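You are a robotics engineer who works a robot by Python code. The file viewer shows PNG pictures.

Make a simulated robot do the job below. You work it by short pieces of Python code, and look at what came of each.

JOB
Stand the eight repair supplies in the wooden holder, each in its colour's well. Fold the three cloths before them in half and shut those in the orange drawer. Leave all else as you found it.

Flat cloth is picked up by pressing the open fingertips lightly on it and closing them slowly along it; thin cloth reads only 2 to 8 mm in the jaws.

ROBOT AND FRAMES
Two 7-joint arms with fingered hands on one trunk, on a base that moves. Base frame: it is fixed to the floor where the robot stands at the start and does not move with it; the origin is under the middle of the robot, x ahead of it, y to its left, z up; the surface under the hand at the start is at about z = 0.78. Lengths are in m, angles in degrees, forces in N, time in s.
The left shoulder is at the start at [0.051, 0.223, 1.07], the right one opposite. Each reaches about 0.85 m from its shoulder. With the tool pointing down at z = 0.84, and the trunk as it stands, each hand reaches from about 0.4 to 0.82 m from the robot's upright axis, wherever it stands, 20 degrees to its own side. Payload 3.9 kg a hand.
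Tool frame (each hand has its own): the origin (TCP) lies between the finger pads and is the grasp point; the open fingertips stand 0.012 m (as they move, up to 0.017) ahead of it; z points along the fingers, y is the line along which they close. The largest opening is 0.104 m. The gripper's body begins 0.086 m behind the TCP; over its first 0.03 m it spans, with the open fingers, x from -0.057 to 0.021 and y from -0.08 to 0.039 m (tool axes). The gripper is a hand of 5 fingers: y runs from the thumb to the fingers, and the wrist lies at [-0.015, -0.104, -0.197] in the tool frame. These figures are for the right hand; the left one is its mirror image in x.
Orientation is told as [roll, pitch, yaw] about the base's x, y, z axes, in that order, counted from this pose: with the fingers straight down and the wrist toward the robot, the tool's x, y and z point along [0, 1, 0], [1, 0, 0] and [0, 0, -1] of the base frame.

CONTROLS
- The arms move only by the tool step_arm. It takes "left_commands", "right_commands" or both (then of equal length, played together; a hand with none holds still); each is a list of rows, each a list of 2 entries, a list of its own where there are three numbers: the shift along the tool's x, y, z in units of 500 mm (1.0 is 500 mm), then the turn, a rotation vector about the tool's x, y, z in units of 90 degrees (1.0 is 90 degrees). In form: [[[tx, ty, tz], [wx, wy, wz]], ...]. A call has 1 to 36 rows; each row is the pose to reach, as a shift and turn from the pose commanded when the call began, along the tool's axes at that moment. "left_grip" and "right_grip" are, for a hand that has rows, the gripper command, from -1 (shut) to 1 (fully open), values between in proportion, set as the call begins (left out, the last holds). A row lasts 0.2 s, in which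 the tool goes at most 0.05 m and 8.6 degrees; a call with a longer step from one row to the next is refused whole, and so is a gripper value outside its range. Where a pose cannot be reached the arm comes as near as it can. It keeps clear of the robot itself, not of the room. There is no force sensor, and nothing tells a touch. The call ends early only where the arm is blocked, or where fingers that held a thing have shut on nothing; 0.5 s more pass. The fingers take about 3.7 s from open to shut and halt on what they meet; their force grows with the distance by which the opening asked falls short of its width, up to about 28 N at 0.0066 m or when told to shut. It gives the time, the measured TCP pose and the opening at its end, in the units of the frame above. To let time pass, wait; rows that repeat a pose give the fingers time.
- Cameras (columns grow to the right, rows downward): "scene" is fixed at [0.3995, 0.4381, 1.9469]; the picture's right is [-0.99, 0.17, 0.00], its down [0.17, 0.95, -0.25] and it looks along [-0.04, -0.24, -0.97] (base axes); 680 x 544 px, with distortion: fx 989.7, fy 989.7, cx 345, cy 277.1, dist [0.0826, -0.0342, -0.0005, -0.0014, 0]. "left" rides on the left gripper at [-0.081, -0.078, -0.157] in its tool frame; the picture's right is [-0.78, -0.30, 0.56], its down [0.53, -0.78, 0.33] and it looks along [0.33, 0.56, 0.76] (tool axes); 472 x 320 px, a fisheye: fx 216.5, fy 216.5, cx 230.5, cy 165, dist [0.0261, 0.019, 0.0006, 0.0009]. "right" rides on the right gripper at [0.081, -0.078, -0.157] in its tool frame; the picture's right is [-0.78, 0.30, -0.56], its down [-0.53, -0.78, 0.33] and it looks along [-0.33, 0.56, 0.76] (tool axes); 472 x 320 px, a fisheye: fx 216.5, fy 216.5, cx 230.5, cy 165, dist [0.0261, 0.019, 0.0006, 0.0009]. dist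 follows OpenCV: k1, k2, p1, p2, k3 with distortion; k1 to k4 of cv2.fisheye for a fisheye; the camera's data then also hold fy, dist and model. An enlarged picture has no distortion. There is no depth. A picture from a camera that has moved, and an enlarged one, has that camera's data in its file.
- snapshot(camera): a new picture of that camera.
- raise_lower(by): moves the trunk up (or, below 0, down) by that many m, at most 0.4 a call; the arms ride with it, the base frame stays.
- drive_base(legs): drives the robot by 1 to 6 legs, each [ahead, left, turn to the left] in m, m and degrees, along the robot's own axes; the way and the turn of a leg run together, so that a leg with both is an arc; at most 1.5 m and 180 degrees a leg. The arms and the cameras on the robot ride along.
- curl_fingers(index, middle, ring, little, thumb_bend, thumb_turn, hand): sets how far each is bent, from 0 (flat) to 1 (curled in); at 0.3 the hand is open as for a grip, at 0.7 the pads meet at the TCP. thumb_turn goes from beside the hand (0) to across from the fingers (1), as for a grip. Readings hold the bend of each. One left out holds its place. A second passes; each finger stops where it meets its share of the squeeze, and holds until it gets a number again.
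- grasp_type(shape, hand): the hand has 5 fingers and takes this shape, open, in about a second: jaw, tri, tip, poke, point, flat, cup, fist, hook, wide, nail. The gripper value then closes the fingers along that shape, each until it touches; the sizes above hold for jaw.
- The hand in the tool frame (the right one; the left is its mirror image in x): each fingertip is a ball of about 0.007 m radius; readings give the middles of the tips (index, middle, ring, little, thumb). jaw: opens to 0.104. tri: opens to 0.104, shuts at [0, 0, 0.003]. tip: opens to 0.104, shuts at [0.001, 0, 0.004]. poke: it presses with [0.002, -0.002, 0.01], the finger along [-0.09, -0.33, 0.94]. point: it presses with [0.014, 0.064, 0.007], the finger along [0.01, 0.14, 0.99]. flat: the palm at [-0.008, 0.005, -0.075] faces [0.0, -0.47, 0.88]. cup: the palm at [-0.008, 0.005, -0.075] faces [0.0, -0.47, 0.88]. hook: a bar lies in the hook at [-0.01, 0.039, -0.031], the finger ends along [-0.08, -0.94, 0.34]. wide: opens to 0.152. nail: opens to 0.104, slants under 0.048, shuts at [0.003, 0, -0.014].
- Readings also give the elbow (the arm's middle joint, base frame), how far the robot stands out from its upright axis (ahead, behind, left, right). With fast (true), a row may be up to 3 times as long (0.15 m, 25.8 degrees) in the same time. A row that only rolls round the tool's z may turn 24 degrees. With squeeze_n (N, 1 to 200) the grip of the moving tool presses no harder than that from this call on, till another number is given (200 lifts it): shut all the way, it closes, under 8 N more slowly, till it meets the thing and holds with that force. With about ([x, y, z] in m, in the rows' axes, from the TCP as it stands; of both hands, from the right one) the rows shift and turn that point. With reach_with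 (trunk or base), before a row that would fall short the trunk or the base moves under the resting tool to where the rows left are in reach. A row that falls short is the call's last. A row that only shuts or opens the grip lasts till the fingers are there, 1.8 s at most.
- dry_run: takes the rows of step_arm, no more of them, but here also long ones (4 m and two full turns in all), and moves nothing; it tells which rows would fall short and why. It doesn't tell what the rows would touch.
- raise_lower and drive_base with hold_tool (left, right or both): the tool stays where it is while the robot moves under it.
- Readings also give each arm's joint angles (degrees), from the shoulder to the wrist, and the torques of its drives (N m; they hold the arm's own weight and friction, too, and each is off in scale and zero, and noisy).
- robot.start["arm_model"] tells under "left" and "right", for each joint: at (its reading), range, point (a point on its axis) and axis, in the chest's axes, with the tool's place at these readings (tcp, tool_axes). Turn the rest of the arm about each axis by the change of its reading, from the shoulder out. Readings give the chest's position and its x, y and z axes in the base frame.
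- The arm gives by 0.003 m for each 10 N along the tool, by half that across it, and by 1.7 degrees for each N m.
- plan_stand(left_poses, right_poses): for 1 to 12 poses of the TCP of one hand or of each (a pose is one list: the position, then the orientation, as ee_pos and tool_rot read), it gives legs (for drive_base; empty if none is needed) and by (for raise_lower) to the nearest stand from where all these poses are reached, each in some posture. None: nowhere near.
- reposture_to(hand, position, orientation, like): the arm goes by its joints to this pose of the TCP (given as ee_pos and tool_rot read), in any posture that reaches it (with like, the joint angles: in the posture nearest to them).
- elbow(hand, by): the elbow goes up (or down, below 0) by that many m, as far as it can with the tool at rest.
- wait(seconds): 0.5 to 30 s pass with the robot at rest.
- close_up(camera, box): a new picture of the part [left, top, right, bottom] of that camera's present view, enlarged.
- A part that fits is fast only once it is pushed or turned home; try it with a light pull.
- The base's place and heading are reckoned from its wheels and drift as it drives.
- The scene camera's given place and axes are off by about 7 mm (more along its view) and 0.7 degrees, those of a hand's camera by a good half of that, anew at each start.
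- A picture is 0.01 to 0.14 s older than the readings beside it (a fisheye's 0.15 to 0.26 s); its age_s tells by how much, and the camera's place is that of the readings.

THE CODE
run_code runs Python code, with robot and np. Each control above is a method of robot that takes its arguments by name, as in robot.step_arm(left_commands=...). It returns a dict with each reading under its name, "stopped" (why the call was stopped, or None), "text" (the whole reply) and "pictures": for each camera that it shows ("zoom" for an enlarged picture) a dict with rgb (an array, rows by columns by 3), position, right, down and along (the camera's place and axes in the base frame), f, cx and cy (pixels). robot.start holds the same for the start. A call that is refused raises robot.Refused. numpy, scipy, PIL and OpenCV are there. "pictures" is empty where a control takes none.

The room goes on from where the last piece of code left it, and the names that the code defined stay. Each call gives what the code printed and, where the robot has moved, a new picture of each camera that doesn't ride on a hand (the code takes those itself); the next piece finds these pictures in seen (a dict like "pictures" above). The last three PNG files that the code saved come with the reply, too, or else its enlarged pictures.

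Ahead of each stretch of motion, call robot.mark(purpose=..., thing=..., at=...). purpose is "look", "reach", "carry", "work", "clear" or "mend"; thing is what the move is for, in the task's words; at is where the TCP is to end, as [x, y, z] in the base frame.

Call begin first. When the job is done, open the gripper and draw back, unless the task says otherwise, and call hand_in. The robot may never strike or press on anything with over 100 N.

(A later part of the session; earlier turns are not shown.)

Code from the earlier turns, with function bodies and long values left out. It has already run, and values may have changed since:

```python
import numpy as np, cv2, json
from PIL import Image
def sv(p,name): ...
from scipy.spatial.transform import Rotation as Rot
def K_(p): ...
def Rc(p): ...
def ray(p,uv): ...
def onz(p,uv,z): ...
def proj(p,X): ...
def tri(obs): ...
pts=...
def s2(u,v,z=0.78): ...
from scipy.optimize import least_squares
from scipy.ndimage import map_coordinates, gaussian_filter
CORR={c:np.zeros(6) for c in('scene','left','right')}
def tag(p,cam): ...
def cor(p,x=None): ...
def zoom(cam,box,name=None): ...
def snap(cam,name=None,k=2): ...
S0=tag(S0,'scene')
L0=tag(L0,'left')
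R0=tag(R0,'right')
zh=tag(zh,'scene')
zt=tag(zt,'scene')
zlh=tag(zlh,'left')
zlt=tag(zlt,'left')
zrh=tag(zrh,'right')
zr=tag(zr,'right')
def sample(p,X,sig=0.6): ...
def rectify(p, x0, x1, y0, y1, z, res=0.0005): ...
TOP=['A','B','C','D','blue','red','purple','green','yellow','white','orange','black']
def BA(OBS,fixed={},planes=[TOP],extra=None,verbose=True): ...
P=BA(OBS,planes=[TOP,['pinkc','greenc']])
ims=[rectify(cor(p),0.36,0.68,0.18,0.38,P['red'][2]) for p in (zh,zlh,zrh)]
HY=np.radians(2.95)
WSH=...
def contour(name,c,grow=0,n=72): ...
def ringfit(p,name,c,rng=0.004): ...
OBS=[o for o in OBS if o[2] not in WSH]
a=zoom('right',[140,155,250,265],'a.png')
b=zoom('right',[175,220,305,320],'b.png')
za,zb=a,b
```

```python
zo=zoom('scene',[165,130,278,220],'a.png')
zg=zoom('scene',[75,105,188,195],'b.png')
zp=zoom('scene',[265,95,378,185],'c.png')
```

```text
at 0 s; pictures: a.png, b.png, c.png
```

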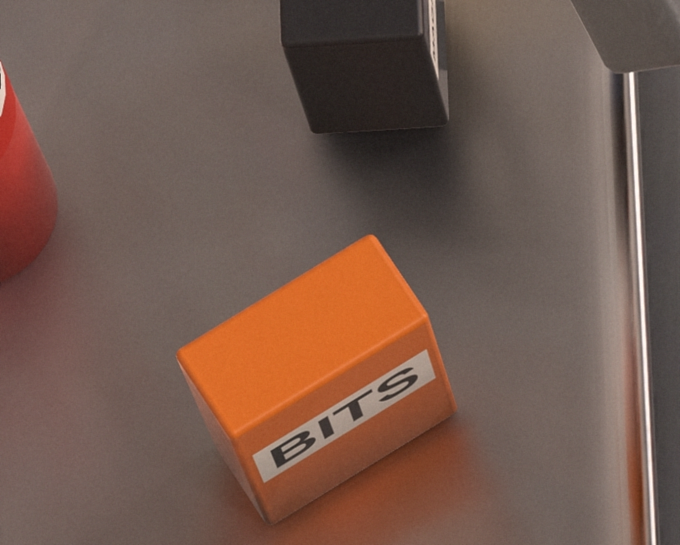

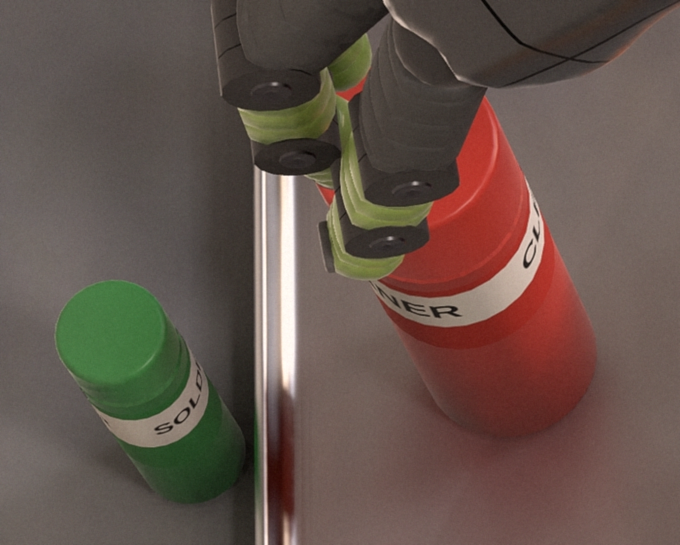

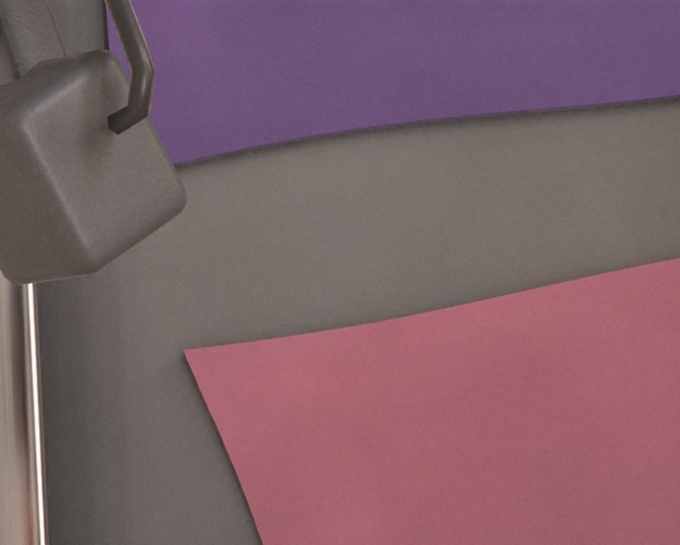

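```python
def h(u,v): return np.array([(u-0.5)/2,(v-0.5)/2])
def add(name,*a,s=1.0):
    for p,uv in a: OBS.append((p,np.array(uv,float),name,s*(2 if p['cam']=='scene' else 1)))
add('o1',(za,h(240,462)),(zo,(233,436)),(zlt,(283,276)))
add('o2',(za,h(217,710)),(zo,(430,318)))
add('o3',(za,h(347,467)),(zo,(176,355)),(zlt,(298,253)))
add('o4',(za,h(331,714)),(zo,(372,233)),(zlt,(377,240)))
add('o5',(za,h(137,727)),(zo,(457,413)),(zlt,(321,325)))
add('gt',(za,h(748,151)),(zg,(110,329)),(zlt,(255,184)))
add('pink2',(zp,(183,350)),(zr,(140,336)))
add('k1',(za,h(541,749)),(zo,(283,45)))
add('k2',(za,h(474,886)),(zo,(424,38)))
add('k3',(za,h(443,754)),(zo,(312,134)))
add('k4',(za,h(384,877)),(zo,(449,124)))
add('rt',(za,h(797,373)),(zlt,(373,100)))
PL=[TOP,['pinkc','greenc','pink2'],['o1','o2','o3','o4'],['o5','k3','k4'],['k1','k2']]
P=BA(OBS,planes=PL)
RB=np.array([[0,1,0],[1,0,0],[0,0,-1.]]).T
def Rt(rpy): return Rot.from_euler('xyz',rpy,degrees=True).as_matrix()@RB
def tips(st,hand): return np.array(st[hand+'_ee_pos'])+np.array(st[hand+'_fingertips'])@Rt(st[hand+'_tool_rot']).T
def drawballs(p,Xs,r=0.007,k=1,im=None,col=(255,0,0)):
    q=cor(p)
    if im is None: im=cv2.resize(p['rgb'],None,fx=k,fy=k,interpolation=cv2.INTER_CUBIC)
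    for X in Xs:
        d=X-q['position']; d/=np.linalg.norm(d); e1=np.cross(d,[0,0,1.]);e1/=np.linalg.norm(e1);e2=np.cross(d,e1)
        a=np.linspace(0,2*np.pi,40); uv=(proj(q,X+r*(np.outer(np.cos(a),e1)+np.outer(np.sin(a),e2)))+.5)*k-.5
        cv2.polylines(im,[np.round(uv*8).astype(np.int32)],True,col,1,cv2.LINE_AA,3)
    return im
ST=robot.start
zfr=zoom('right',[180,120,310,300]); zfl=zoom('left',[160,120,290,300])
Image.fromarray(drawballs(zg,tips(ST,'right'))).save('a.png')
Image.fromarray(drawballs(zfr,tips(ST,'right'),k=2)).save('b.png')
Image.fromarray(drawballs(zfl,tips(ST,'left'),k=2)).save('c.png')
```

```text
rms 0.656227434131253
scene [-4.2094 -0.1452 -1.9702] [0.6083 0.1696 0.443 ]
left [0.6794 0.0129 3.0155] [-0.5252 -0.1617  0.0628]
right [-0.0203  1.072  -4.4873] [0.3027 0.2391 0.0574]
A        [0.6529 0.218  0.8166] [4.3 2.8 4.9]
B        [0.3822 0.2045 0.8165] [2.7 2.5 4.9]
C        [0.3742 0.3392 0.8166] [2.7 2.6 4.9]
D        [0.6464 0.3537 0.8165] [4.2 2.9 4.9]
black    [0.4111 0.3078 0.8167] [2.7 2.4 4.9]
blue     [0.6182 0.2506 0.8167] [4.  2.6 4.9]
green    [0.4145 0.2399 0.8167] [2.7 2.4 4.9]
greenc   [0.3622 0.2507 0.7856] [2.6 2.5 5.2]
gt       [ 0.6154 -0.046   0.8507] [4.1 3.9 4.9]
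k1       [ 0.4758 -0.0583  0.8314] [3.3 4.2 6.4]
k2       [ 0.4477 -0.055   0.8314] [3.1 4.2 6.4]
k3       [ 0.4755 -0.0572  0.7855] [3.3 4.  5.5]
k4       [ 0.4476 -0.0548  0.7855] [3.1 3.9 5.5]
o1       [0.497  0.0259 0.8395] [3.2 3.3 4.9]
o2       [0.4556 0.0083 0.8397] [3.  3.4 4.9]
o3       [0.5057 0.0067 0.8397] [3.3 3.4 4.9]
o4       [ 0.4637 -0.0116  0.8397] [3.1 3.5 4.9]
o5       [0.4551 0.0084 0.7855] [3.1 3.5 5.5]
orange   [0.479  0.3113 0.8167] [3.  2.5 4.9]
pink2    [ 0.3789 -0.0384  0.7857] [2.9 3.8 5.2]
pinkc    [0.3685 0.2108 0.7857] [2.7 2.5 5.2]
purple   [0.4824 0.2435 0.8167] [3.1 2.5 4.9]
red      [0.5503 0.247  0.8167] [3.5 2.5 4.9]
rt       [ 0.5472 -0.0536  0.8952] [3.7 3.9 4.6]
white    [0.5469 0.3149 0.8167] [3.5 2.6 4.9]
yellow   [0.6147 0.3184 0.8167] [3.9 2.7 4.9]
at 0 s; pictures: a.png, b.png, c.png
```

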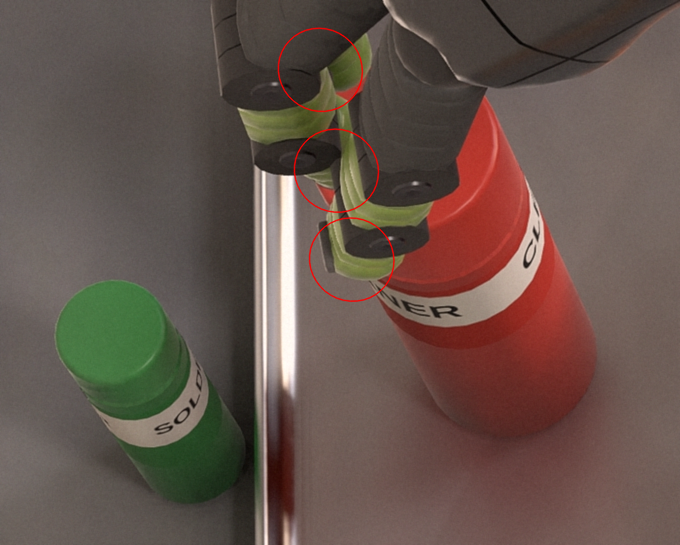

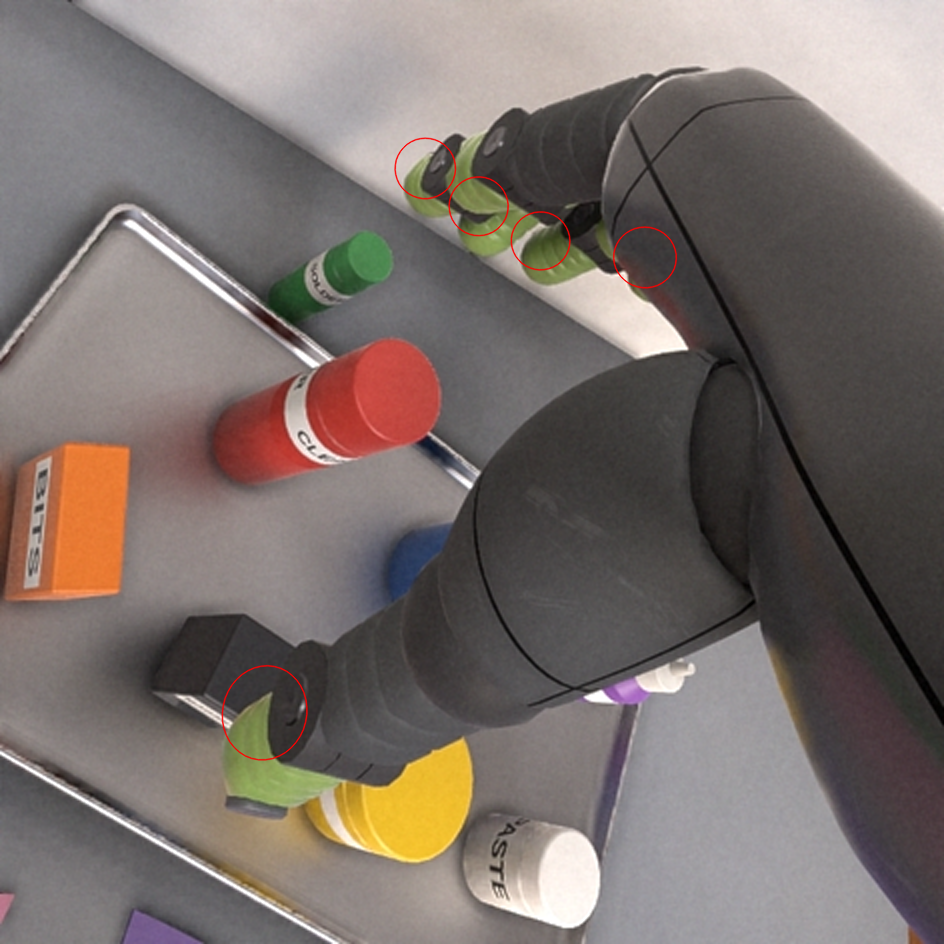

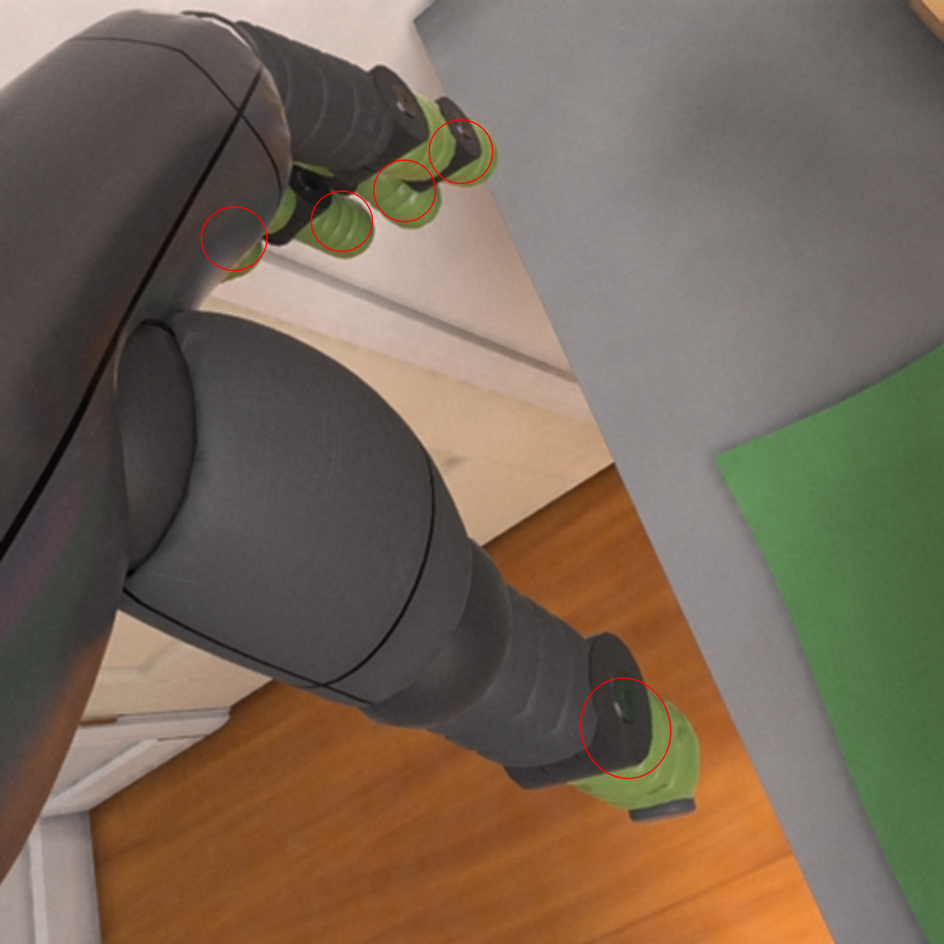

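```python
AM=robot.start['arm_model']
def chest(st): return np.array(st['chest position']),np.array(st['chest axes']).T
def FK(hand,q,st=None,full=False):
    m=AM[hand]; R=np.eye(3); t=np.zeros(3); ptsj=[]
    for i in range(7):
        a=np.array(m['axis'][i]);a=a/np.linalg.norm(a); p=np.array(m['point'][i]); ptsj.append(R@p+t)
        Ri=Rot.from_rotvec(a*np.radians(q[i]-m['at'][i])).as_matrix()
        t=t+R@(p-Ri@p); R=R@Ri
    pos=R@np.array(m['tcp'])+t; Ro=R@np.array(m['tool_axes']).T
    c,C=chest(st or ST)
    if full: return c+C@pos,C@Ro,np.array([c+C@p for p in ptsj])
    return c+C@pos,C@Ro
def IK(hand,pos,R,q0,st=None,w=2e-5):
    rg=np.array(AM[hand]['range']); lo,hi=rg[:,0]+3,rg[:,1]-3; q0=np.clip(q0,lo+.01,hi-.01)
    def f(q):
        p,Ro=FK(hand,q,st); return np.r_[p-pos,0.2*Rot.from_matrix(Ro@R.T).as_rotvec(),w*(q-q0)]
    s=least_squares(f,q0,bounds=(lo,hi)); return s.x,np.linalg.norm(s.fun[:6])
print(FK('right',ST['right_joint angles']))
sc=cor(S0)
def s2(u,v,z=0.784): return onz(cor(S0),((u-0.5)/2,(v-0.5)/2),z)
print('wall',s2(20,0),s2(110,500),s2(208,1080), onz(cor(zh),(45,535),0.784),onz(cor(zfr),h(300,152),0.784),onz(cor(zfr),h(90,14),0.784), onz(cor(zlh),(300,5),0.784))
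for hand in('right','left'):
    for n in ['green','orange','white','blue','yellow']:
        out=[]
        for yaw in(-90,-60,-30,0,30,60,90):
            q,e=IK(hand,P[n]+[0,0,0.02],Rt([0,0,yaw]),np.array(ST[hand+'_joint angles']))
            out.append(f'{yaw}:{e*1000:.0f}')
        print(hand,n,out)
    for n,x in {'or':(0.48,0.007,0.83),'gr':(0.615,-0.046,0.84),'wh':(0.45,-0.225,0.83),'pu':(0.535,-0.22,0.85)}.items():
        out=[]
        for yaw in(-90,-60,-30,0,30,60,90):
            q,e=IK(hand,np.array(x),Rt([0,0,yaw]),np.array(ST[hand+'_joint angles']))
            out.append(f'{yaw}:{e*1000:.0f}')
        print(hand,n,out)
```

```text
(array([0.4868, 0.0061, 1.0041]), array([[ 0.0003,  1.    ,  0.0003],
       [ 1.    , -0.0004,  0.0018],
       [ 0.0018,  0.0003, -0.9999]]))
wall [ 0.7068 -0.3126  0.784 ] [0.6881 0.0337 0.784 ] [0.6688 0.3836 0.784 ] [0.6691 0.3747 0.784 ] [ 0.6879 -0.0198  0.784 ] [0.6844 0.0959 0.784 ] [0.6897 0.0018 0.784 ]
right green ['-90:93', '-60:76', '-30:47', '0:11', '30:0', '60:0', '90:28']
right orange ['-90:147', '-60:126', '-30:94', '0:58', '30:27', '60:11', '90:60']
right white ['-90:162', '-60:137', '-30:104', '0:69', '30:41', '60:32', '90:87']
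right blue ['-90:142', '-60:113', '-30:78', '0:44', '30:22', '60:40', '90:106']
right yellow ['-90:181', '-60:154', '-30:120', '0:87', '30:64', '60:63', '90:115']
right or ['-90:0', '-60:0', '-30:0', '0:0', '30:0', '60:0', '90:32']
right gr ['-90:0', '-60:0', '-30:0', '0:0', '30:0', '60:40', '90:56']
right wh ['-90:0', '-60:0', '-30:0', '0:0', '30:0', '60:37', '90:105']
right pu ['-90:0', '-60:0', '-30:0', '0:0', '30:0', '60:55', '90:120']
left green ['-90:0', '-60:0', '-30:0', '0:0', '30:0', '60:0', '90:0']
left orange ['-90:0', '-60:0', '-30:0', '0:0', '30:0', '60:0', '90:0']
left white ['-90:0', '-60:0', '-30:0', '0:0', '30:0', '60:0', '90:0']
left blue ['-90:27', '-60:0', '-30:0', '0:0', '30:0', '60:35', '90:67']
left yellow ['-90:28', '-60:0', '-30:0', '0:0', '30:0', '60:5', '90:39']
left or ['-90:47', '-60:35', '-30:46', '0:73', '30:106', '60:135', '90:156']
left gr ['-90:139', '-60:123', '-30:125', '0:143', '30:171', '60:200', '90:224']
left wh ['-90:216', '-60:213', '-30:224', '0:246', '30:272', '60:296', '90:311']
left pu ['-90:229', '-60:223', '-30:231', '0:250', '30:275', '60:301', '90:319']
at 0 s; pictures: none, as the robot has not moved
```

```python
CMD={'left':[np.array([0.3147,0.4617,1.0016]),Rt([0,0,0])],'right':[np.array([0.4873,0.0078,1.0025]),Rt([0,0,0])]}
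def rows_from(hand,poses,start=None):
    p0,R0_=start or CMD[hand]
    return [[(R0_.T@(np.array(p)-p0)/0.5).tolist(),(Rot.from_matrix(R0_.T@R).as_rotvec()/(np.pi/2)).tolist()] for p,R in poses]
def dry(hand,poses):
    r=robot.dry_run(**{hand+'_commands':rows_from(hand,poses)}); return r['text']
seedL=np.array([60,40,-40,80,60,-60,20.])
for n,x in {'or':(0.48,0.007,0.83),'gr':(0.615,-0.046,0.84),'wh':(0.45,-0.225,0.83),'pu':(0.535,-0.22,0.85)}.items():
    out=[]
    for yaw in(-90,-60,-30,0,30):
        best=min((IK('left',np.array(x),Rt([0,0,yaw]),s) for s in (seedL,np.array([90,20,80,90,100,-90,90.]),np.array([60,20,-60,80,-60,-60,20.]))),key=lambda t:t[1])
        out.append(f'{yaw}:{best[1]*1000:.0f} {best[0].round()}')
    print(n,out)
print(dry('left',[((0.48,0.2,0.98),Rt([0,0,-40])),((0.48,0.007,0.95),Rt([0,0,-67])),((0.48,0.007,0.83),Rt([0,0,-67]))]))
print(dry('right',[((0.48,0.007,0.83),Rt([0,0,23])),((0.48,0.007,0.93),Rt([0,0,23])),((0.479,0.311,0.93),Rt([0,0,3])),((0.479,0.311,0.83),Rt([0,0,3]))]))
print(dry('right',[((0.615,0.318,0.83),Rt([0,0,40]))]))
```

```text
or ['-90:0 [ 67.  23. -53.  94.  81. -81. -32.]', '-60:0 [ 66.  27. -57. 106.  62. -75.   6.]', '-30:0 [ 64.  23. -58. 113.  40. -88.  40.]', '0:0 [  62.   14.  -60.  112.   23. -108.   66.]', '30:0 [  87.   12.  -86.  104.   46. -112.  113.]']
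gr ['-90:0 [ 74. -14.  -8.  42.  37. -95. -66.]', '-60:0 [ 76.   7. -55.  65.  65. -71. -15.]', '-30:0 [ 75.   8. -59.  75.  43. -75.  26.]', '0:0 [ 57. -19. -24.  74. -12. -93.  27.]', '30:0 [  78.   -8.  -62.   62.   19. -102.   81.]']
wh ['-90:0 [ 73. -11. -63.  70.  68. -73. -21.]', '-60:0 [ 72.  -9. -68.  81.  47. -74.  19.]', '-30:0 [ 70. -14. -70.  83.  28. -88.  51.]', '0:0 [ 85. -20. -85.  75.  38. -96.  89.]', '30:36 [  91.  -20.  -90.   74.   50. -102.  118.]']
pu ['-90:0 [ 81. -19. -52.  41.  70. -75. -41.]', '-60:0 [ 79. -13. -62.  61.  54. -69.   4.]', '-30:0 [ 78. -16. -65.  65.  34. -79.  41.]', '0:3 [ 94. -20. -90.  59.  50. -82.  81.]', '30:39 [ 95. -20. -90.  60.  51. -93. 108.]']
left hand would fall short: row 3 (row 3: joint 1, 2 at its end (1 is at the shoulder); short by 0.1 m and 0.0 degrees; another posture of the arm reaches the last pose; with reach_with the robot looks for a place from which the rows are in reach)
left fingertips at the last pose, as now bent (base frame): [[0.495, -0.05, 0.827], [0.511, -0.044, 0.827], [0.527, -0.039, 0.831], [0.54, -0.03, 0.85], [0.455, 0.06, 0.829]]
right hand would fall short: row 3, 4 (row 3: joint 2 at its end (1 is at the shoulder); short by 0.057 m and 4.0 degrees; no clear posture reaches the last pose from here; it does with the base 0.071 m ahead and 0.071 to the left; it does with the tool turned by [30.0, 2.0, 0.0] degrees about the base axes; with reach_with the robot looks for a place from which the rows are in reach)
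right fingertips at the last pose, as now bent (base frame): [[0.536, 0.319, 0.828], [0.538, 0.302, 0.827], [0.538, 0.285, 0.831], [0.537, 0.27, 0.85], [0.419, 0.307, 0.829]]
right hand would fall short: row 1 (row 1: joint 2 at its end (1 is at the shoulder); short by 0.082 m and 9.0 degrees; no clear posture reaches the last pose from here; it does with the base 0.071 m ahead and 0.071 to the left; with reach_with the robot looks for a place from which the rows are in reach)
right fingertips at the last pose, as now bent (base frame): [[0.655, 0.359, 0.828], [0.666, 0.346, 0.827], [0.677, 0.333, 0.831], [0.685, 0.321, 0.85], [0.569, 0.279, 0.829]]
at 0 s; pictures: scene
```

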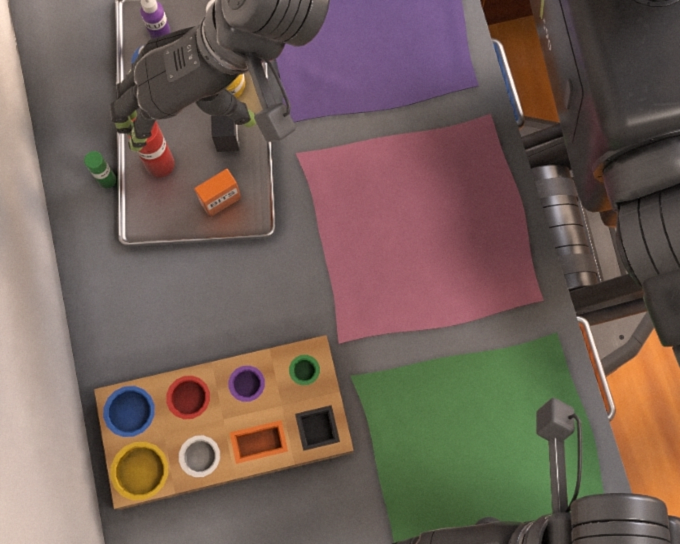

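```python
from scipy.spatial.transform import Slerp
def path(start,wps,v=0.04,w=7.0,blend=0.04,ease=True):
    """smooth path through waypoints; v m/row, w deg/row; returns list of (p,R)"""
    Ps=[np.array(start[0],float)]+[np.array(a[0],float) for a in wps]; Rs=[start[1]]+[a[1] for a in wps]
    vs=[a[2] if len(a)>2 else v for a in wps]
    T=[0]
    for i in range(len(wps)):
        d=np.linalg.norm(Ps[i+1]-Ps[i]); an=np.degrees(Rot.from_matrix(Rs[i].T@Rs[i+1]).magnitude())
        T.append(T[-1]+max(d/vs[i],an/w,1e-3))
    T=np.array(T); sl=Slerp(T,Rot.from_matrix(np.array(Rs))); Ps=np.array(Ps)
    # box-filter in time rounds the corners and eases both ends
    wd=1.5 if ease else 1e-3
    n=int(np.ceil(T[-1]+wd-1e-6)); out=[]
    for t in np.linspace(-wd/2,T[-1]+wd/2,n+1)[1:]:
        tt=np.clip(t+np.linspace(-wd/2,wd/2,15),0,T[-1])
        out.append((np.array([np.interp(tt,T,Ps[:,k]).mean() for k in range(3)]),sl(tt).mean().as_matrix()))
    out[-1]=(Ps[-1].copy(),Rs[-1]); return out
pr=path(CMD['right'],[((0.42,-0.47,1.0),Rt([0,0,45]))],v=0.045)
print(len(pr),dry('right',pr))
print(onz(cor(R0),(328,310),0.784),onz(cor(R0),(322,300),0.784))
tgt=(np.array([0.46,0.03,0.96]),Rt([0,0,-66.7]))
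q0=np.array(ST['left_joint angles'])
for s in ([60,45,-50,100,60,-70,0],[70,40,-65,100,70,-70,0],[55,35,-40,100,50,-80,0],[85,40,-75,100,70,-70,0]):
    q,e=IK('left',*tgt,np.array(s,float)); print('q',q.round(),round(e,4))
    for t in np.linspace(0,1,7):
        p,R,J=FK('left',q0+(q-q0)*t,full=True); print('   ',p.round(3),R[:,2].round(2),'elbow',J[3].round(3))
zz=zoom('right',[280,230,420,320],'a.png')
```

```text
13 right hand would fall short: row 9, 10, 11, 12, 13 (row 9: joint 7 at its end (1 is at the shoulder); short by 0.019 m and 2.0 degrees; another posture of the arm reaches the last pose; with reach_with the robot looks for a place from which the rows are in reach)
right fingertips at the last pose, as now bent (base frame): [[0.456, -0.426, 0.998], [0.469, -0.437, 0.997], [0.481, -0.449, 1.001], [0.49, -0.461, 1.02], [0.378, -0.513, 0.999]]
[ 0.448  -0.5485  0.784 ] [ 0.4731 -0.5042  0.784 ]
q [ 79.  28. -49. 108.  79. -88.   4.] 0.0
    [0.314 0.46  1.004] [ 0.  0. -1.] elbow [-0.003  0.538  0.994]
    [0.338 0.441 0.958] [-0.01 -0.17 -0.98] elbow [0.017 0.523 0.941]
    [0.379 0.387 0.925] [-0.03 -0.32 -0.95] elbow [0.063 0.502 0.897]
    [0.424 0.304 0.915] [-0.07 -0.39 -0.92] elbow [0.131 0.474 0.874]
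    [0.456 0.204 0.928] [-0.12 -0.36 -0.92] elbow [0.208 0.441 0.881]
    [0.466 0.106 0.949] [-0.11 -0.23 -0.97] elbow [0.28  0.404 0.921]
    [0.46 0.03 0.96] [ 0. -0. -1.] elbow [0.336 0.364 0.988]
q [ 86.  32. -58. 108.  84. -81.   5.] 0.0
    [0.314 0.46  1.004] [ 0.  0. -1.] elbow [-0.003  0.538  0.994]
    [0.343 0.434 0.961] [ 0.   -0.18 -0.98] elbow [0.02  0.524 0.943]
    [0.387 0.375 0.933] [-0.01 -0.33 -0.94] elbow [0.07  0.505 0.903]
    [0.432 0.287 0.929] [-0.06 -0.41 -0.91] elbow [0.139 0.48  0.886]
    [0.459 0.187 0.943] [-0.1  -0.37 -0.92] elbow [0.215 0.451 0.9  ]
    [0.464 0.094 0.959] [-0.1  -0.23 -0.97] elbow [0.284 0.417 0.946]
    [0.46 0.03 0.96] [ 0. -0. -1.] elbow [0.333 0.382 1.018]
q [ 73.  21. -39. 108.  73. -97.   2.] 0.0
    [0.314 0.46  1.004] [ 0.  0. -1.] elbow [-0.003  0.538  0.994]
    [0.33  0.45  0.953] [-0.02 -0.16 -0.99] elbow [0.012 0.52  0.937]
    [0.367 0.403 0.912] [-0.05 -0.31 -0.95] elbow [0.055 0.495 0.887]
    [0.413 0.323 0.896] [-0.1  -0.38 -0.92] elbow [0.121 0.463 0.857]
    [0.451 0.223 0.907] [-0.14 -0.35 -0.92] elbow [0.199 0.424 0.857]
    [0.466 0.119 0.935] [-0.12 -0.22 -0.97] elbow [0.276 0.379 0.889]
    [0.46 0.03 0.96] [ 0. -0. -1.] elbow [0.336 0.331 0.95 ]
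q [ 92.  35. -66. 108.  88. -74.   6.] 0.0
    [0.314 0.46  1.004] [ 0.  0. -1.] elbow [-0.003  0.538  0.994]
    [0.348 0.427 0.963] [ 0.01 -0.19 -0.98] elbow [0.024 0.525 0.945]
    [0.395 0.362 0.94 ] [-0.   -0.35 -0.94] elbow [0.076 0.507 0.908]
    [0.437 0.271 0.941] [-0.05 -0.42 -0.91] elbow [0.147 0.484 0.896]
    [0.46  0.17  0.956] [-0.09 -0.39 -0.92] elbow [0.222 0.457 0.916]
    [0.462 0.082 0.966] [-0.09 -0.24 -0.97] elbow [0.288 0.427 0.969]
    [0.46 0.03 0.96] [ 0. -0. -1.] elbow [0.329 0.395 1.048]
at 0 s; pictures: scene, a.png
```

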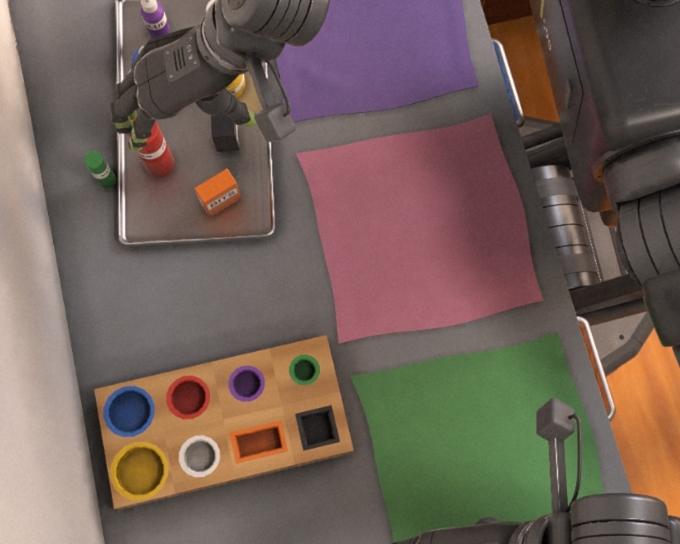

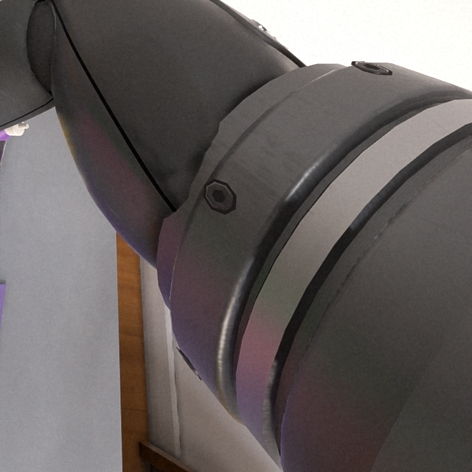

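```python
print([onz(cor(zz),uv,0.0) for uv in [(140,280),(140,440),(185,465)]])
for pos,yaw in [((0.42,-0.46,1.0),25),((0.42,-0.46,1.0),15),((0.42,-0.46,1.0),0),((0.46,-0.46,1.0),25)]:
    pr=path(CMD['right'],[(pos,Rt([0,0,yaw]))],v=0.045)
    print(pos,yaw,len(pr),dry('right',pr).split('\n')[0])
    q=np.array(ST['right_joint angles'])
    for p,R in pr: q,e=IK('right',p,R,q)
    print(q.round(),e,FK('right',q,full=True)[2][3])
```

```text
[array([ 0.535 , -1.9423,  0.    ]), array([ 0.0902, -1.9157,  0.    ]), array([ 0.0517, -2.1942,  0.    ])]
(0.42, -0.46, 1.0) 25 13 right hand would fall short: row 11, 12, 13 (row 11: joint 7 at its end (1 is at the shoulder); short by 0.03 m and 2.0 degrees; another posture of the arm reaches the last pose; with reach_with the robot looks for a place from which the rows are in reach)
[ -34.   88.   68.  113.  -90.   79. -169.] 0.05724286354987752 [ 0.0617 -0.5511  1.0708]
(0.42, -0.46, 1.0) 15 13 right hand would fall short: row 12, 13 (row 12: joint 7 at its end (1 is at the shoulder); short by 0.021 m and 1.0 degrees; another posture of the arm reaches the last pose; with reach_with the robot looks for a place from which the rows are in reach)
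[ 131.   93.  -97.  112.  -90.   79. -169.] 0.027086163363606013 [ 0.0554 -0.5512  1.0703]
(0.42, -0.46, 1.0) 0 13 every row is in reach
[ 107.   94.  -74.  112.  -93.   78. -161.] 6.840131250973775e-07 [ 0.0486 -0.5512  1.0755]
(0.46, -0.46, 1.0) 25 12 right hand would fall short: row 10, 11, 12 (row 10: joint 7 at its end (1 is at the shoulder); short by 0.025 m and 2.0 degrees; another posture of the arm reaches the last pose; with reach_with the robot looks for a place from which the rows are in reach)
[ 167.   85. -139.  108.  -90.   71. -169.] 0.05824028200292017 [ 0.0796 -0.5483  1.1028]
at 0 s; pictures: scene
```

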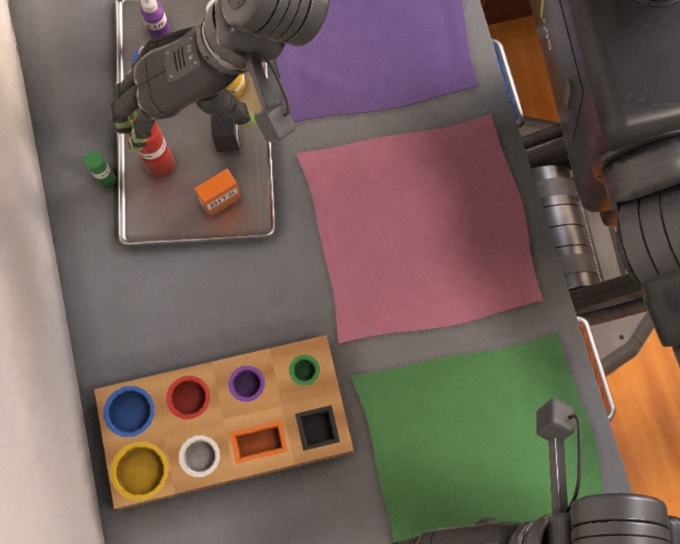

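```python
LOG=[]
def show(st,hand):
    print(f"t={st['time']} stopped={st['stopped']} {hand}: pos {st[hand+'_ee_pos']} rot {st[hand+'_tool_rot']} w {st[hand+'_gripper_width']} q {st[hand+'_joint angles']} elbow {st[hand+'_elbow']}")
def sync(hand,st=None):
    st=st or ST; CMD[hand]=[np.array(st[hand+'_ee_pos']),Rt(st[hand+'_tool_rot'])]
def run(hand,poses,grip=None,check=True,**kw):
    global ST
    assert len(poses)<=36,len(poses)
    if check:
        t=dry(hand,poses)
        if 'every row is in reach' not in t: raise RuntimeError(t)
    a={hand+'_commands':rows_from(hand,poses)}
    if grip is not None: a[hand+'_grip']=float(grip)
    ST=robot.step_arm(**a,**kw); LOG.append(ST); show(ST,hand)
    if ST['stopped']: print(ST['text']); sync(hand); raise RuntimeError('stopped: '+str(ST['stopped']))
    CMD[hand]=[np.array(poses[-1][0],float),poses[-1][1]]
    return ST
robot.mark(purpose='clear',thing='repair supplies',at=[0.52,-0.46,1.0])
st=run('right',path(CMD['right'],[((0.52,-0.46,1.0),Rt([0,0,5]))],v=0.045))
print(st['text'])
R1=snap('right','a.png'); zt1=zoom('scene',[75,0,300,200],'b.png')
```

```text
t=3.5 stopped=None right: pos [0.5199, -0.4601, 1.0008] rot [-0.2, 0.3, 5.0] w 0.1037 q [105.3, 77.0, -75.0, 91.5, -94.1, 75.7, -170.3] elbow [0.142, -0.538, 1.086]
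time: 3.5
left_ee_pos: [0.314, 0.4605, 1.0023]
left_tool_rot: [0.1, 0.0, -0.2]
left_gripper_width: 0.1037
left_shape: jaw
left_bend: [0.3, 0.3, 0.3, 0.3, 0.3, 0.97]
left_fingertips: [[-0.0061, 0.0575, 0.0025], [0.011, 0.0587, 0.0034], [0.0278, 0.0601, 0.0006], [0.0429, 0.0574, -0.019], [0.0004, -0.0593, 0.0008]]
left_joint angles: [-29.2, 70.0, 80.4, 125.3, 88.7, -97.2, 15.5]
left_joint torques: [2.18, 11.1, 5.71, -0.3, -0.23, 0.71, 0.0]
left_elbow: [-0.003, 0.538, 0.993]
right_ee_pos: [0.5199, -0.4601, 1.0008]
right_tool_rot: [-0.2, 0.3, 5.0]
right_gripper_width: 0.1037
right_shape: jaw
right_bend: [0.3, 0.3, 0.3, 0.3, 0.3, 0.97]
right_fingertips: [[0.0063, 0.0581, 0.0032], [-0.0105, 0.0587, 0.0037], [-0.0279, 0.0586, 0.0005], [-0.0437, 0.0565, -0.0189], [0.0, -0.0589, 0.0024]]
right_joint angles: [105.3, 77.0, -75.0, 91.5, -94.1, 75.7, -170.3]
right_joint torques: [11.06, -2.36, 7.76, -0.4, -0.21, -0.83, 0.05]
right_elbow: [0.142, -0.538, 1.086]
right joints allow a turn about the tool's z of: [150.0, 0.0]
trunk travel left (down, up): [-0.192, 0.199]
robot x, y, heading: [0.0005, -0.0015, 0.1]
stands out: [0.6, 0.42, 0.6, 0.6]
chest position: [0.0115, 0.0, 1.0744]
chest axes: [[0.9898, -0.0001, -0.1428], [0.0001, 1.0, 0.0], [0.1428, 0.0, 0.9898]]
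at 3 s; pictures: scene, a.png, b.png
```

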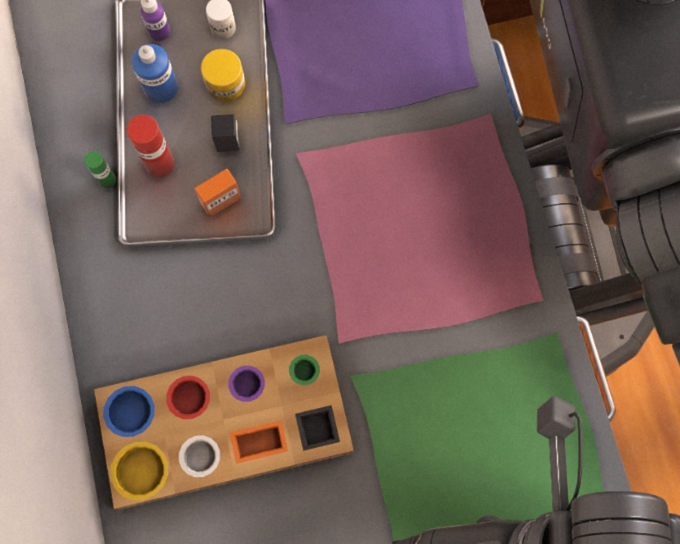

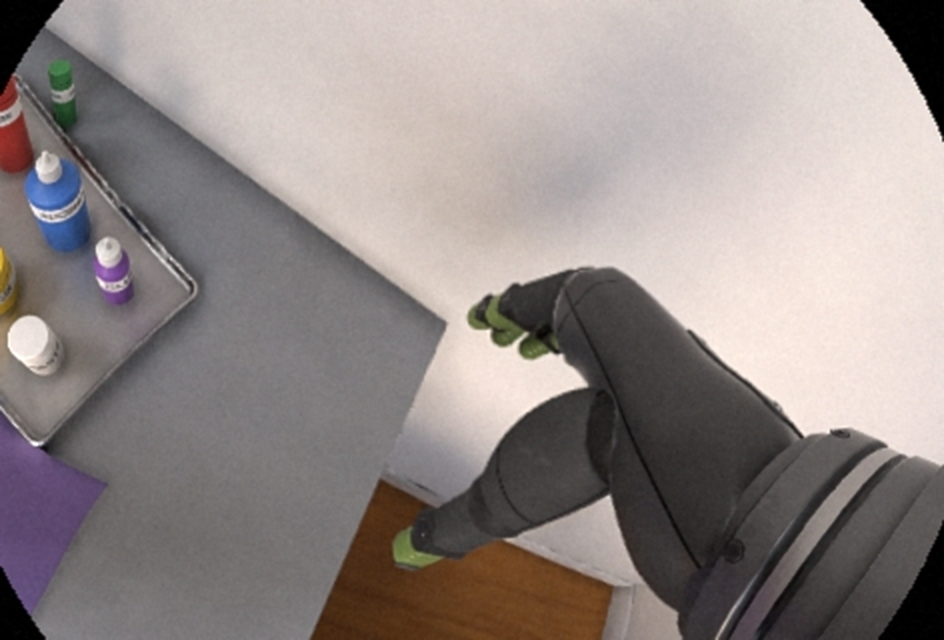

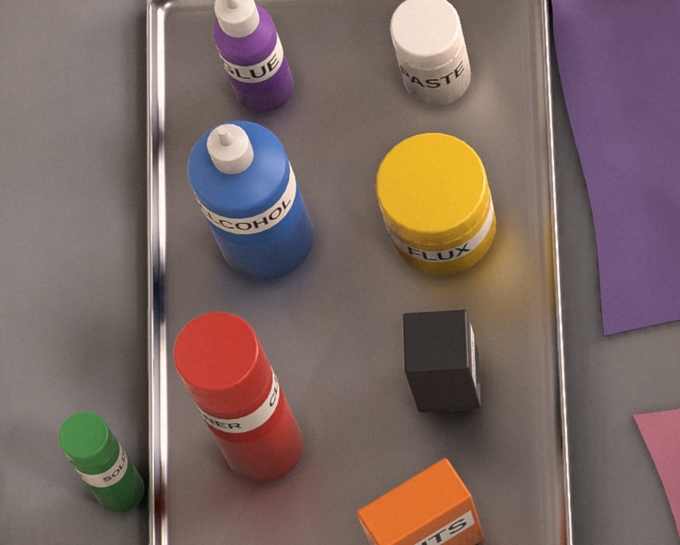

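```python
zs1=zoom('scene',[125,0,255,104],'a.png'); zs2=zoom('scene',[120,95,255,203],'b.png')
zr1=zoom('right',[0,60,110,250]); Image.fromarray(zr1['rgb']).resize((1416,1416),Image.LANCZOS).save('c.png')
zr2=zoom('right',[0,20,60,130]);print(zr1['f'],zr2['f'])
```

```text
324.9 242.9
at 3 s; pictures: a.png, b.png, c.png
```

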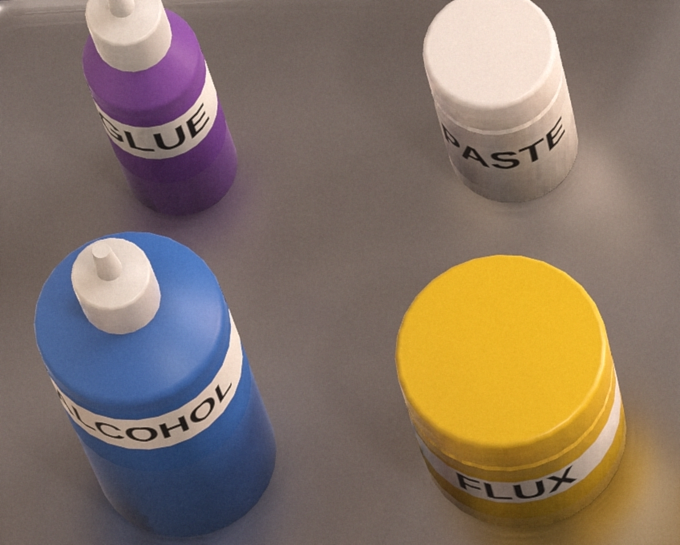

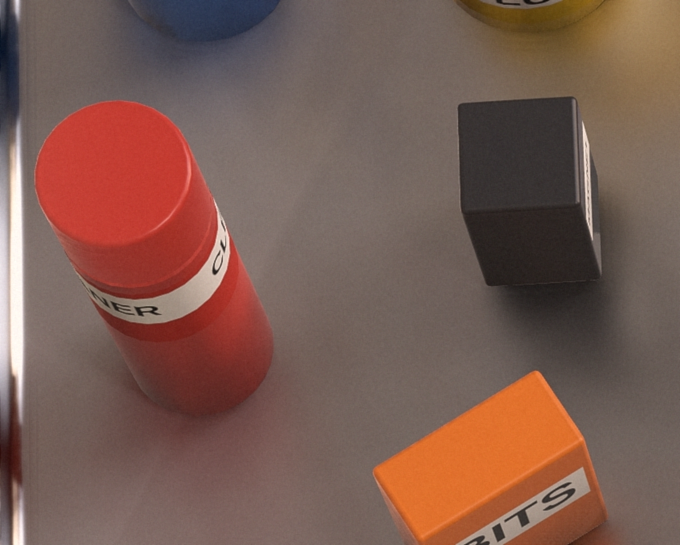

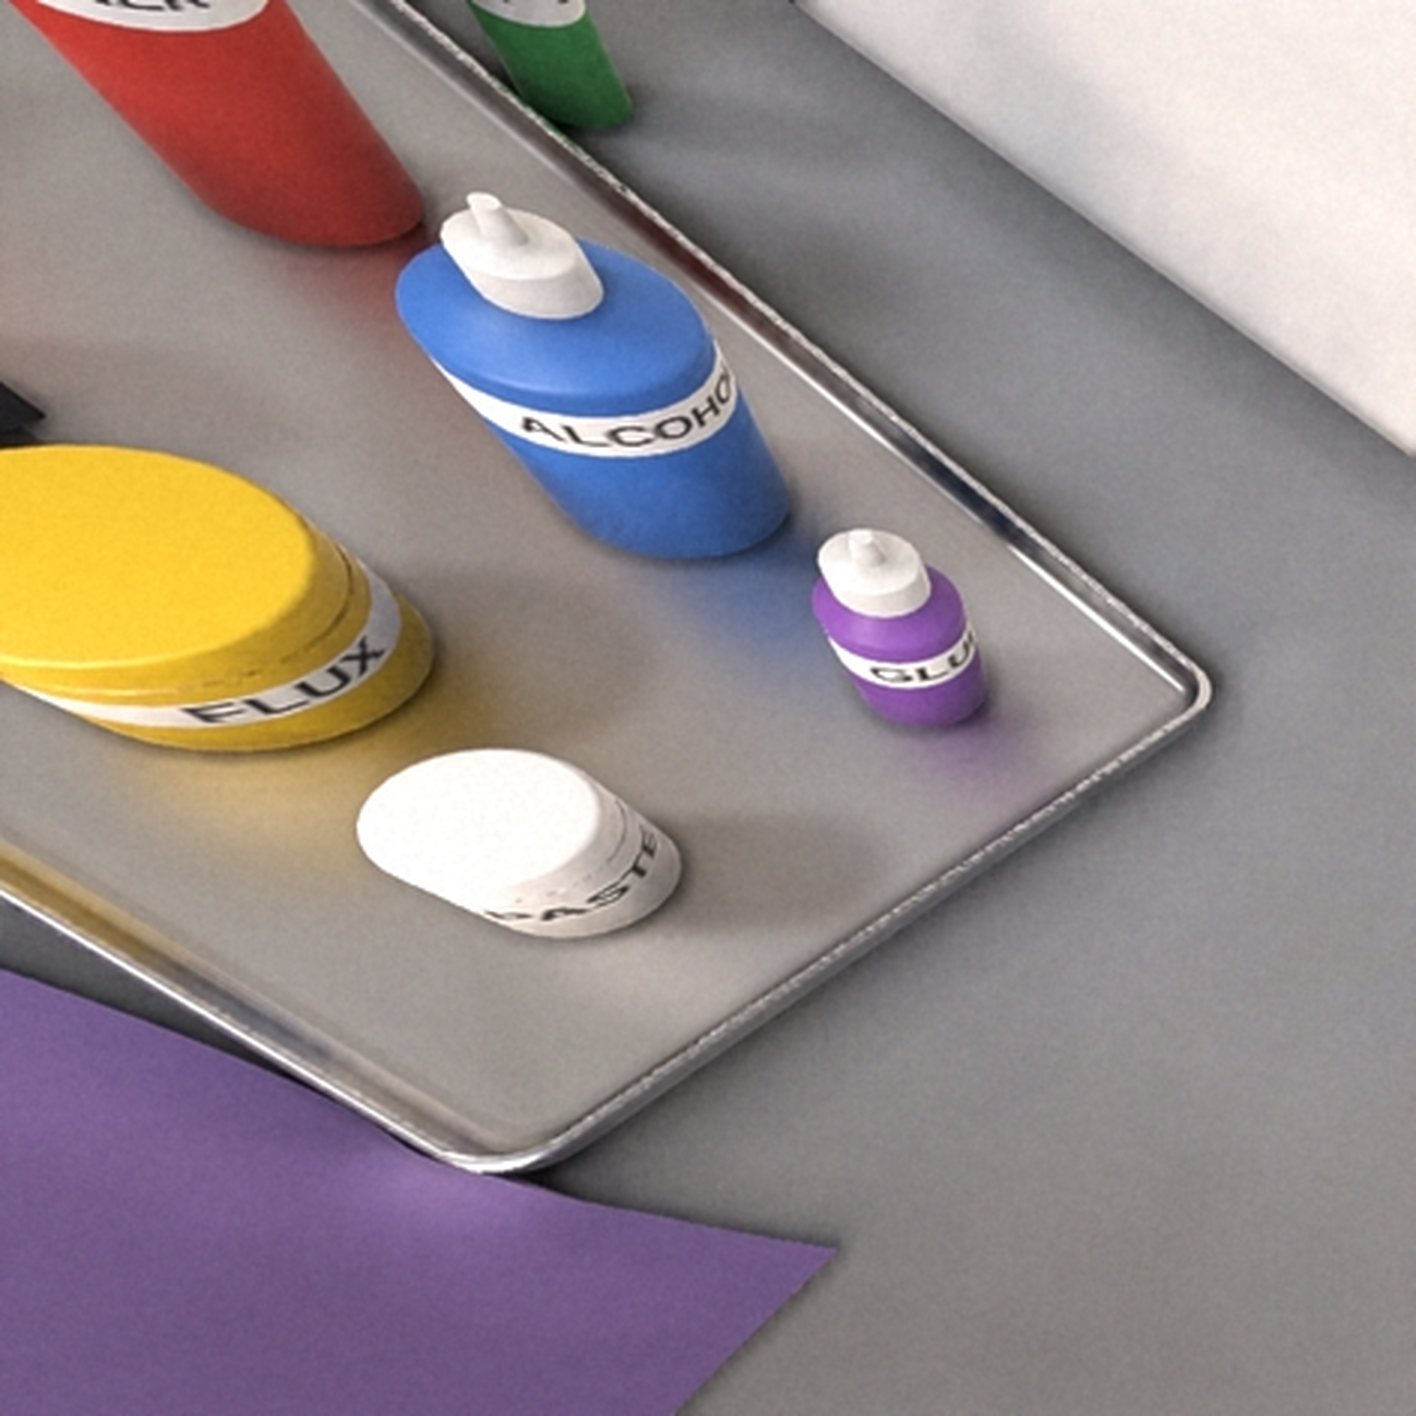

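```python
oc=np.mean([P[k] for k in('o1','o2','o3','o4')],0); d=(P['o1']-P['o2'])+(P['o3']-P['o4']); oyaw=np.degrees(np.arctan2(d[1],d[0])); print(oc,oyaw)
tp=[0.478,0.013,0.96]
q,e=IK('left',np.array(tp),Rt([0,0,oyaw-90]),np.array([88,33,-62,106,86,-77,6.])); print(q.round(),e)
robot.mark(purpose='reach',thing='orange repair supply (bits box)',at=[float(oc[0]),float(oc[1]),0.828])
ST=robot.reposture_to(hand='left',position=tp,orientation=[0,0,float(oyaw-90)],like=[float(a) for a in q]); LOG.append(ST)
print(ST['text']); CMD['left']=[np.array(tp),Rt([0,0,oyaw-90])]
L1=snap('left','a.png')
```

```text
[0.4805 0.0073 0.8396] 23.252087411732703
[ 90.  30. -63. 103.  85. -77.   4.] 8.222366817306892e-07
time: 8.8
left_ee_pos: [0.4777, 0.0132, 0.9599]
left_tool_rot: [0.0, 0.0, -67.0]
left_gripper_width: 0.1037
left_shape: jaw
left_bend: [0.3, 0.3, 0.3, 0.3, 0.3, 0.97]
left_fingertips: [[-0.0061, 0.0575, 0.0025], [0.011, 0.0587, 0.0034], [0.0278, 0.0601, 0.0006], [0.0429, 0.0574, -0.019], [0.0004, -0.0593, 0.0008]]
left_joint angles: [88.3, 29.6, -61.0, 103.6, 84.3, -78.3, 3.9]
left_joint torques: [15.17, 0.42, 7.76, 0.95, -0.03, 0.67, -0.01]
left_elbow: [0.342, 0.37, 1.03]
right_ee_pos: [0.5209, -0.4612, 1.0]
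right_tool_rot: [-0.1, 0.3, 5.0]
right_gripper_width: 0.1037
right_shape: jaw
right_bend: [0.3, 0.3, 0.3, 0.3, 0.3, 0.97]
right_fingertips: [[0.0063, 0.0581, 0.0032], [-0.0105, 0.0587, 0.0037], [-0.0279, 0.0586, 0.0005], [-0.0437, 0.0565, -0.0189], [0.0, -0.0589, 0.0024]]
right_joint angles: [105.2, 77.1, -75.1, 91.7, -94.1, 75.6, -170.1]
right_joint torques: [10.85, -1.88, 7.89, -0.37, -0.15, -0.91, 0.03]
right_elbow: [0.141, -0.538, 1.087]
trunk travel left (down, up): [-0.192, 0.199]
robot x, y, heading: [0.0005, -0.0015, 0.1]
stands out: [0.6, 0.42, 0.44, 0.6]
chest position: [0.0128, -0.0016, 1.0754]
chest axes: [[0.9897, 0.0002, -0.143], [0.0, 1.0, 0.0015], [0.143, -0.0015, 0.9897]]
at 9 s; pictures: scene, a.png
```

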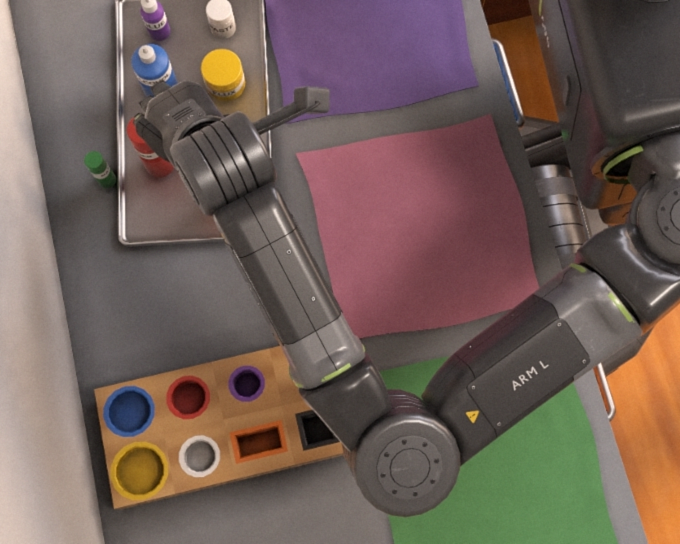

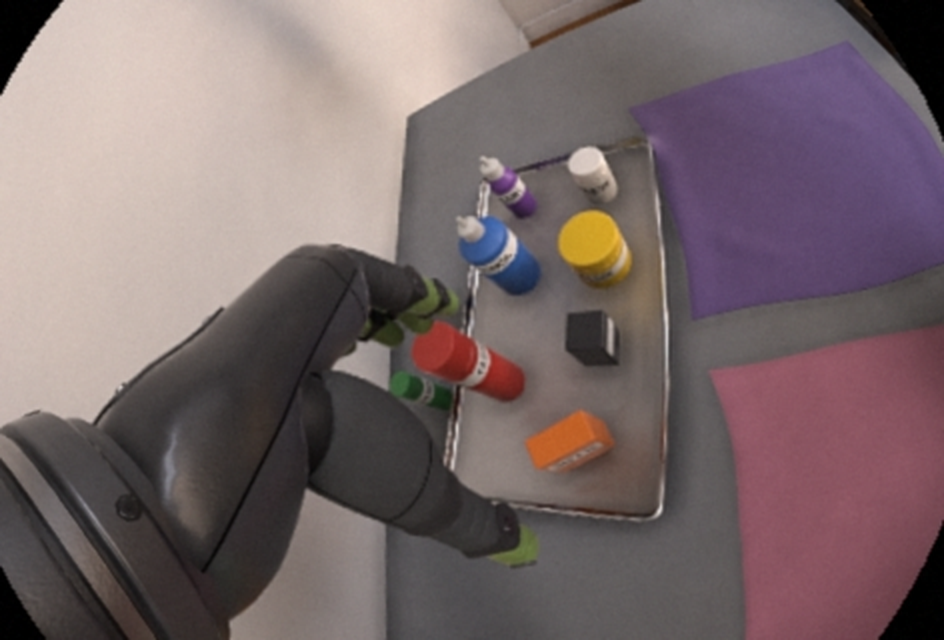

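```python
def big(p,name,k=2):
    hh,w=p['rgb'].shape[:2]; Image.fromarray(p['rgb']).resize((w*k,hh*k),Image.LANCZOS).save(name)
zl2=zoom('left',[190,140,370,250]); big(zl2,'a.png',3)
zl3=zoom('left',[215,40,335,160]); big(zl3,'b.png',2)
big(zr2,'c.png',2)
```

```text
at 9 s; pictures: a.png, b.png, c.png
```

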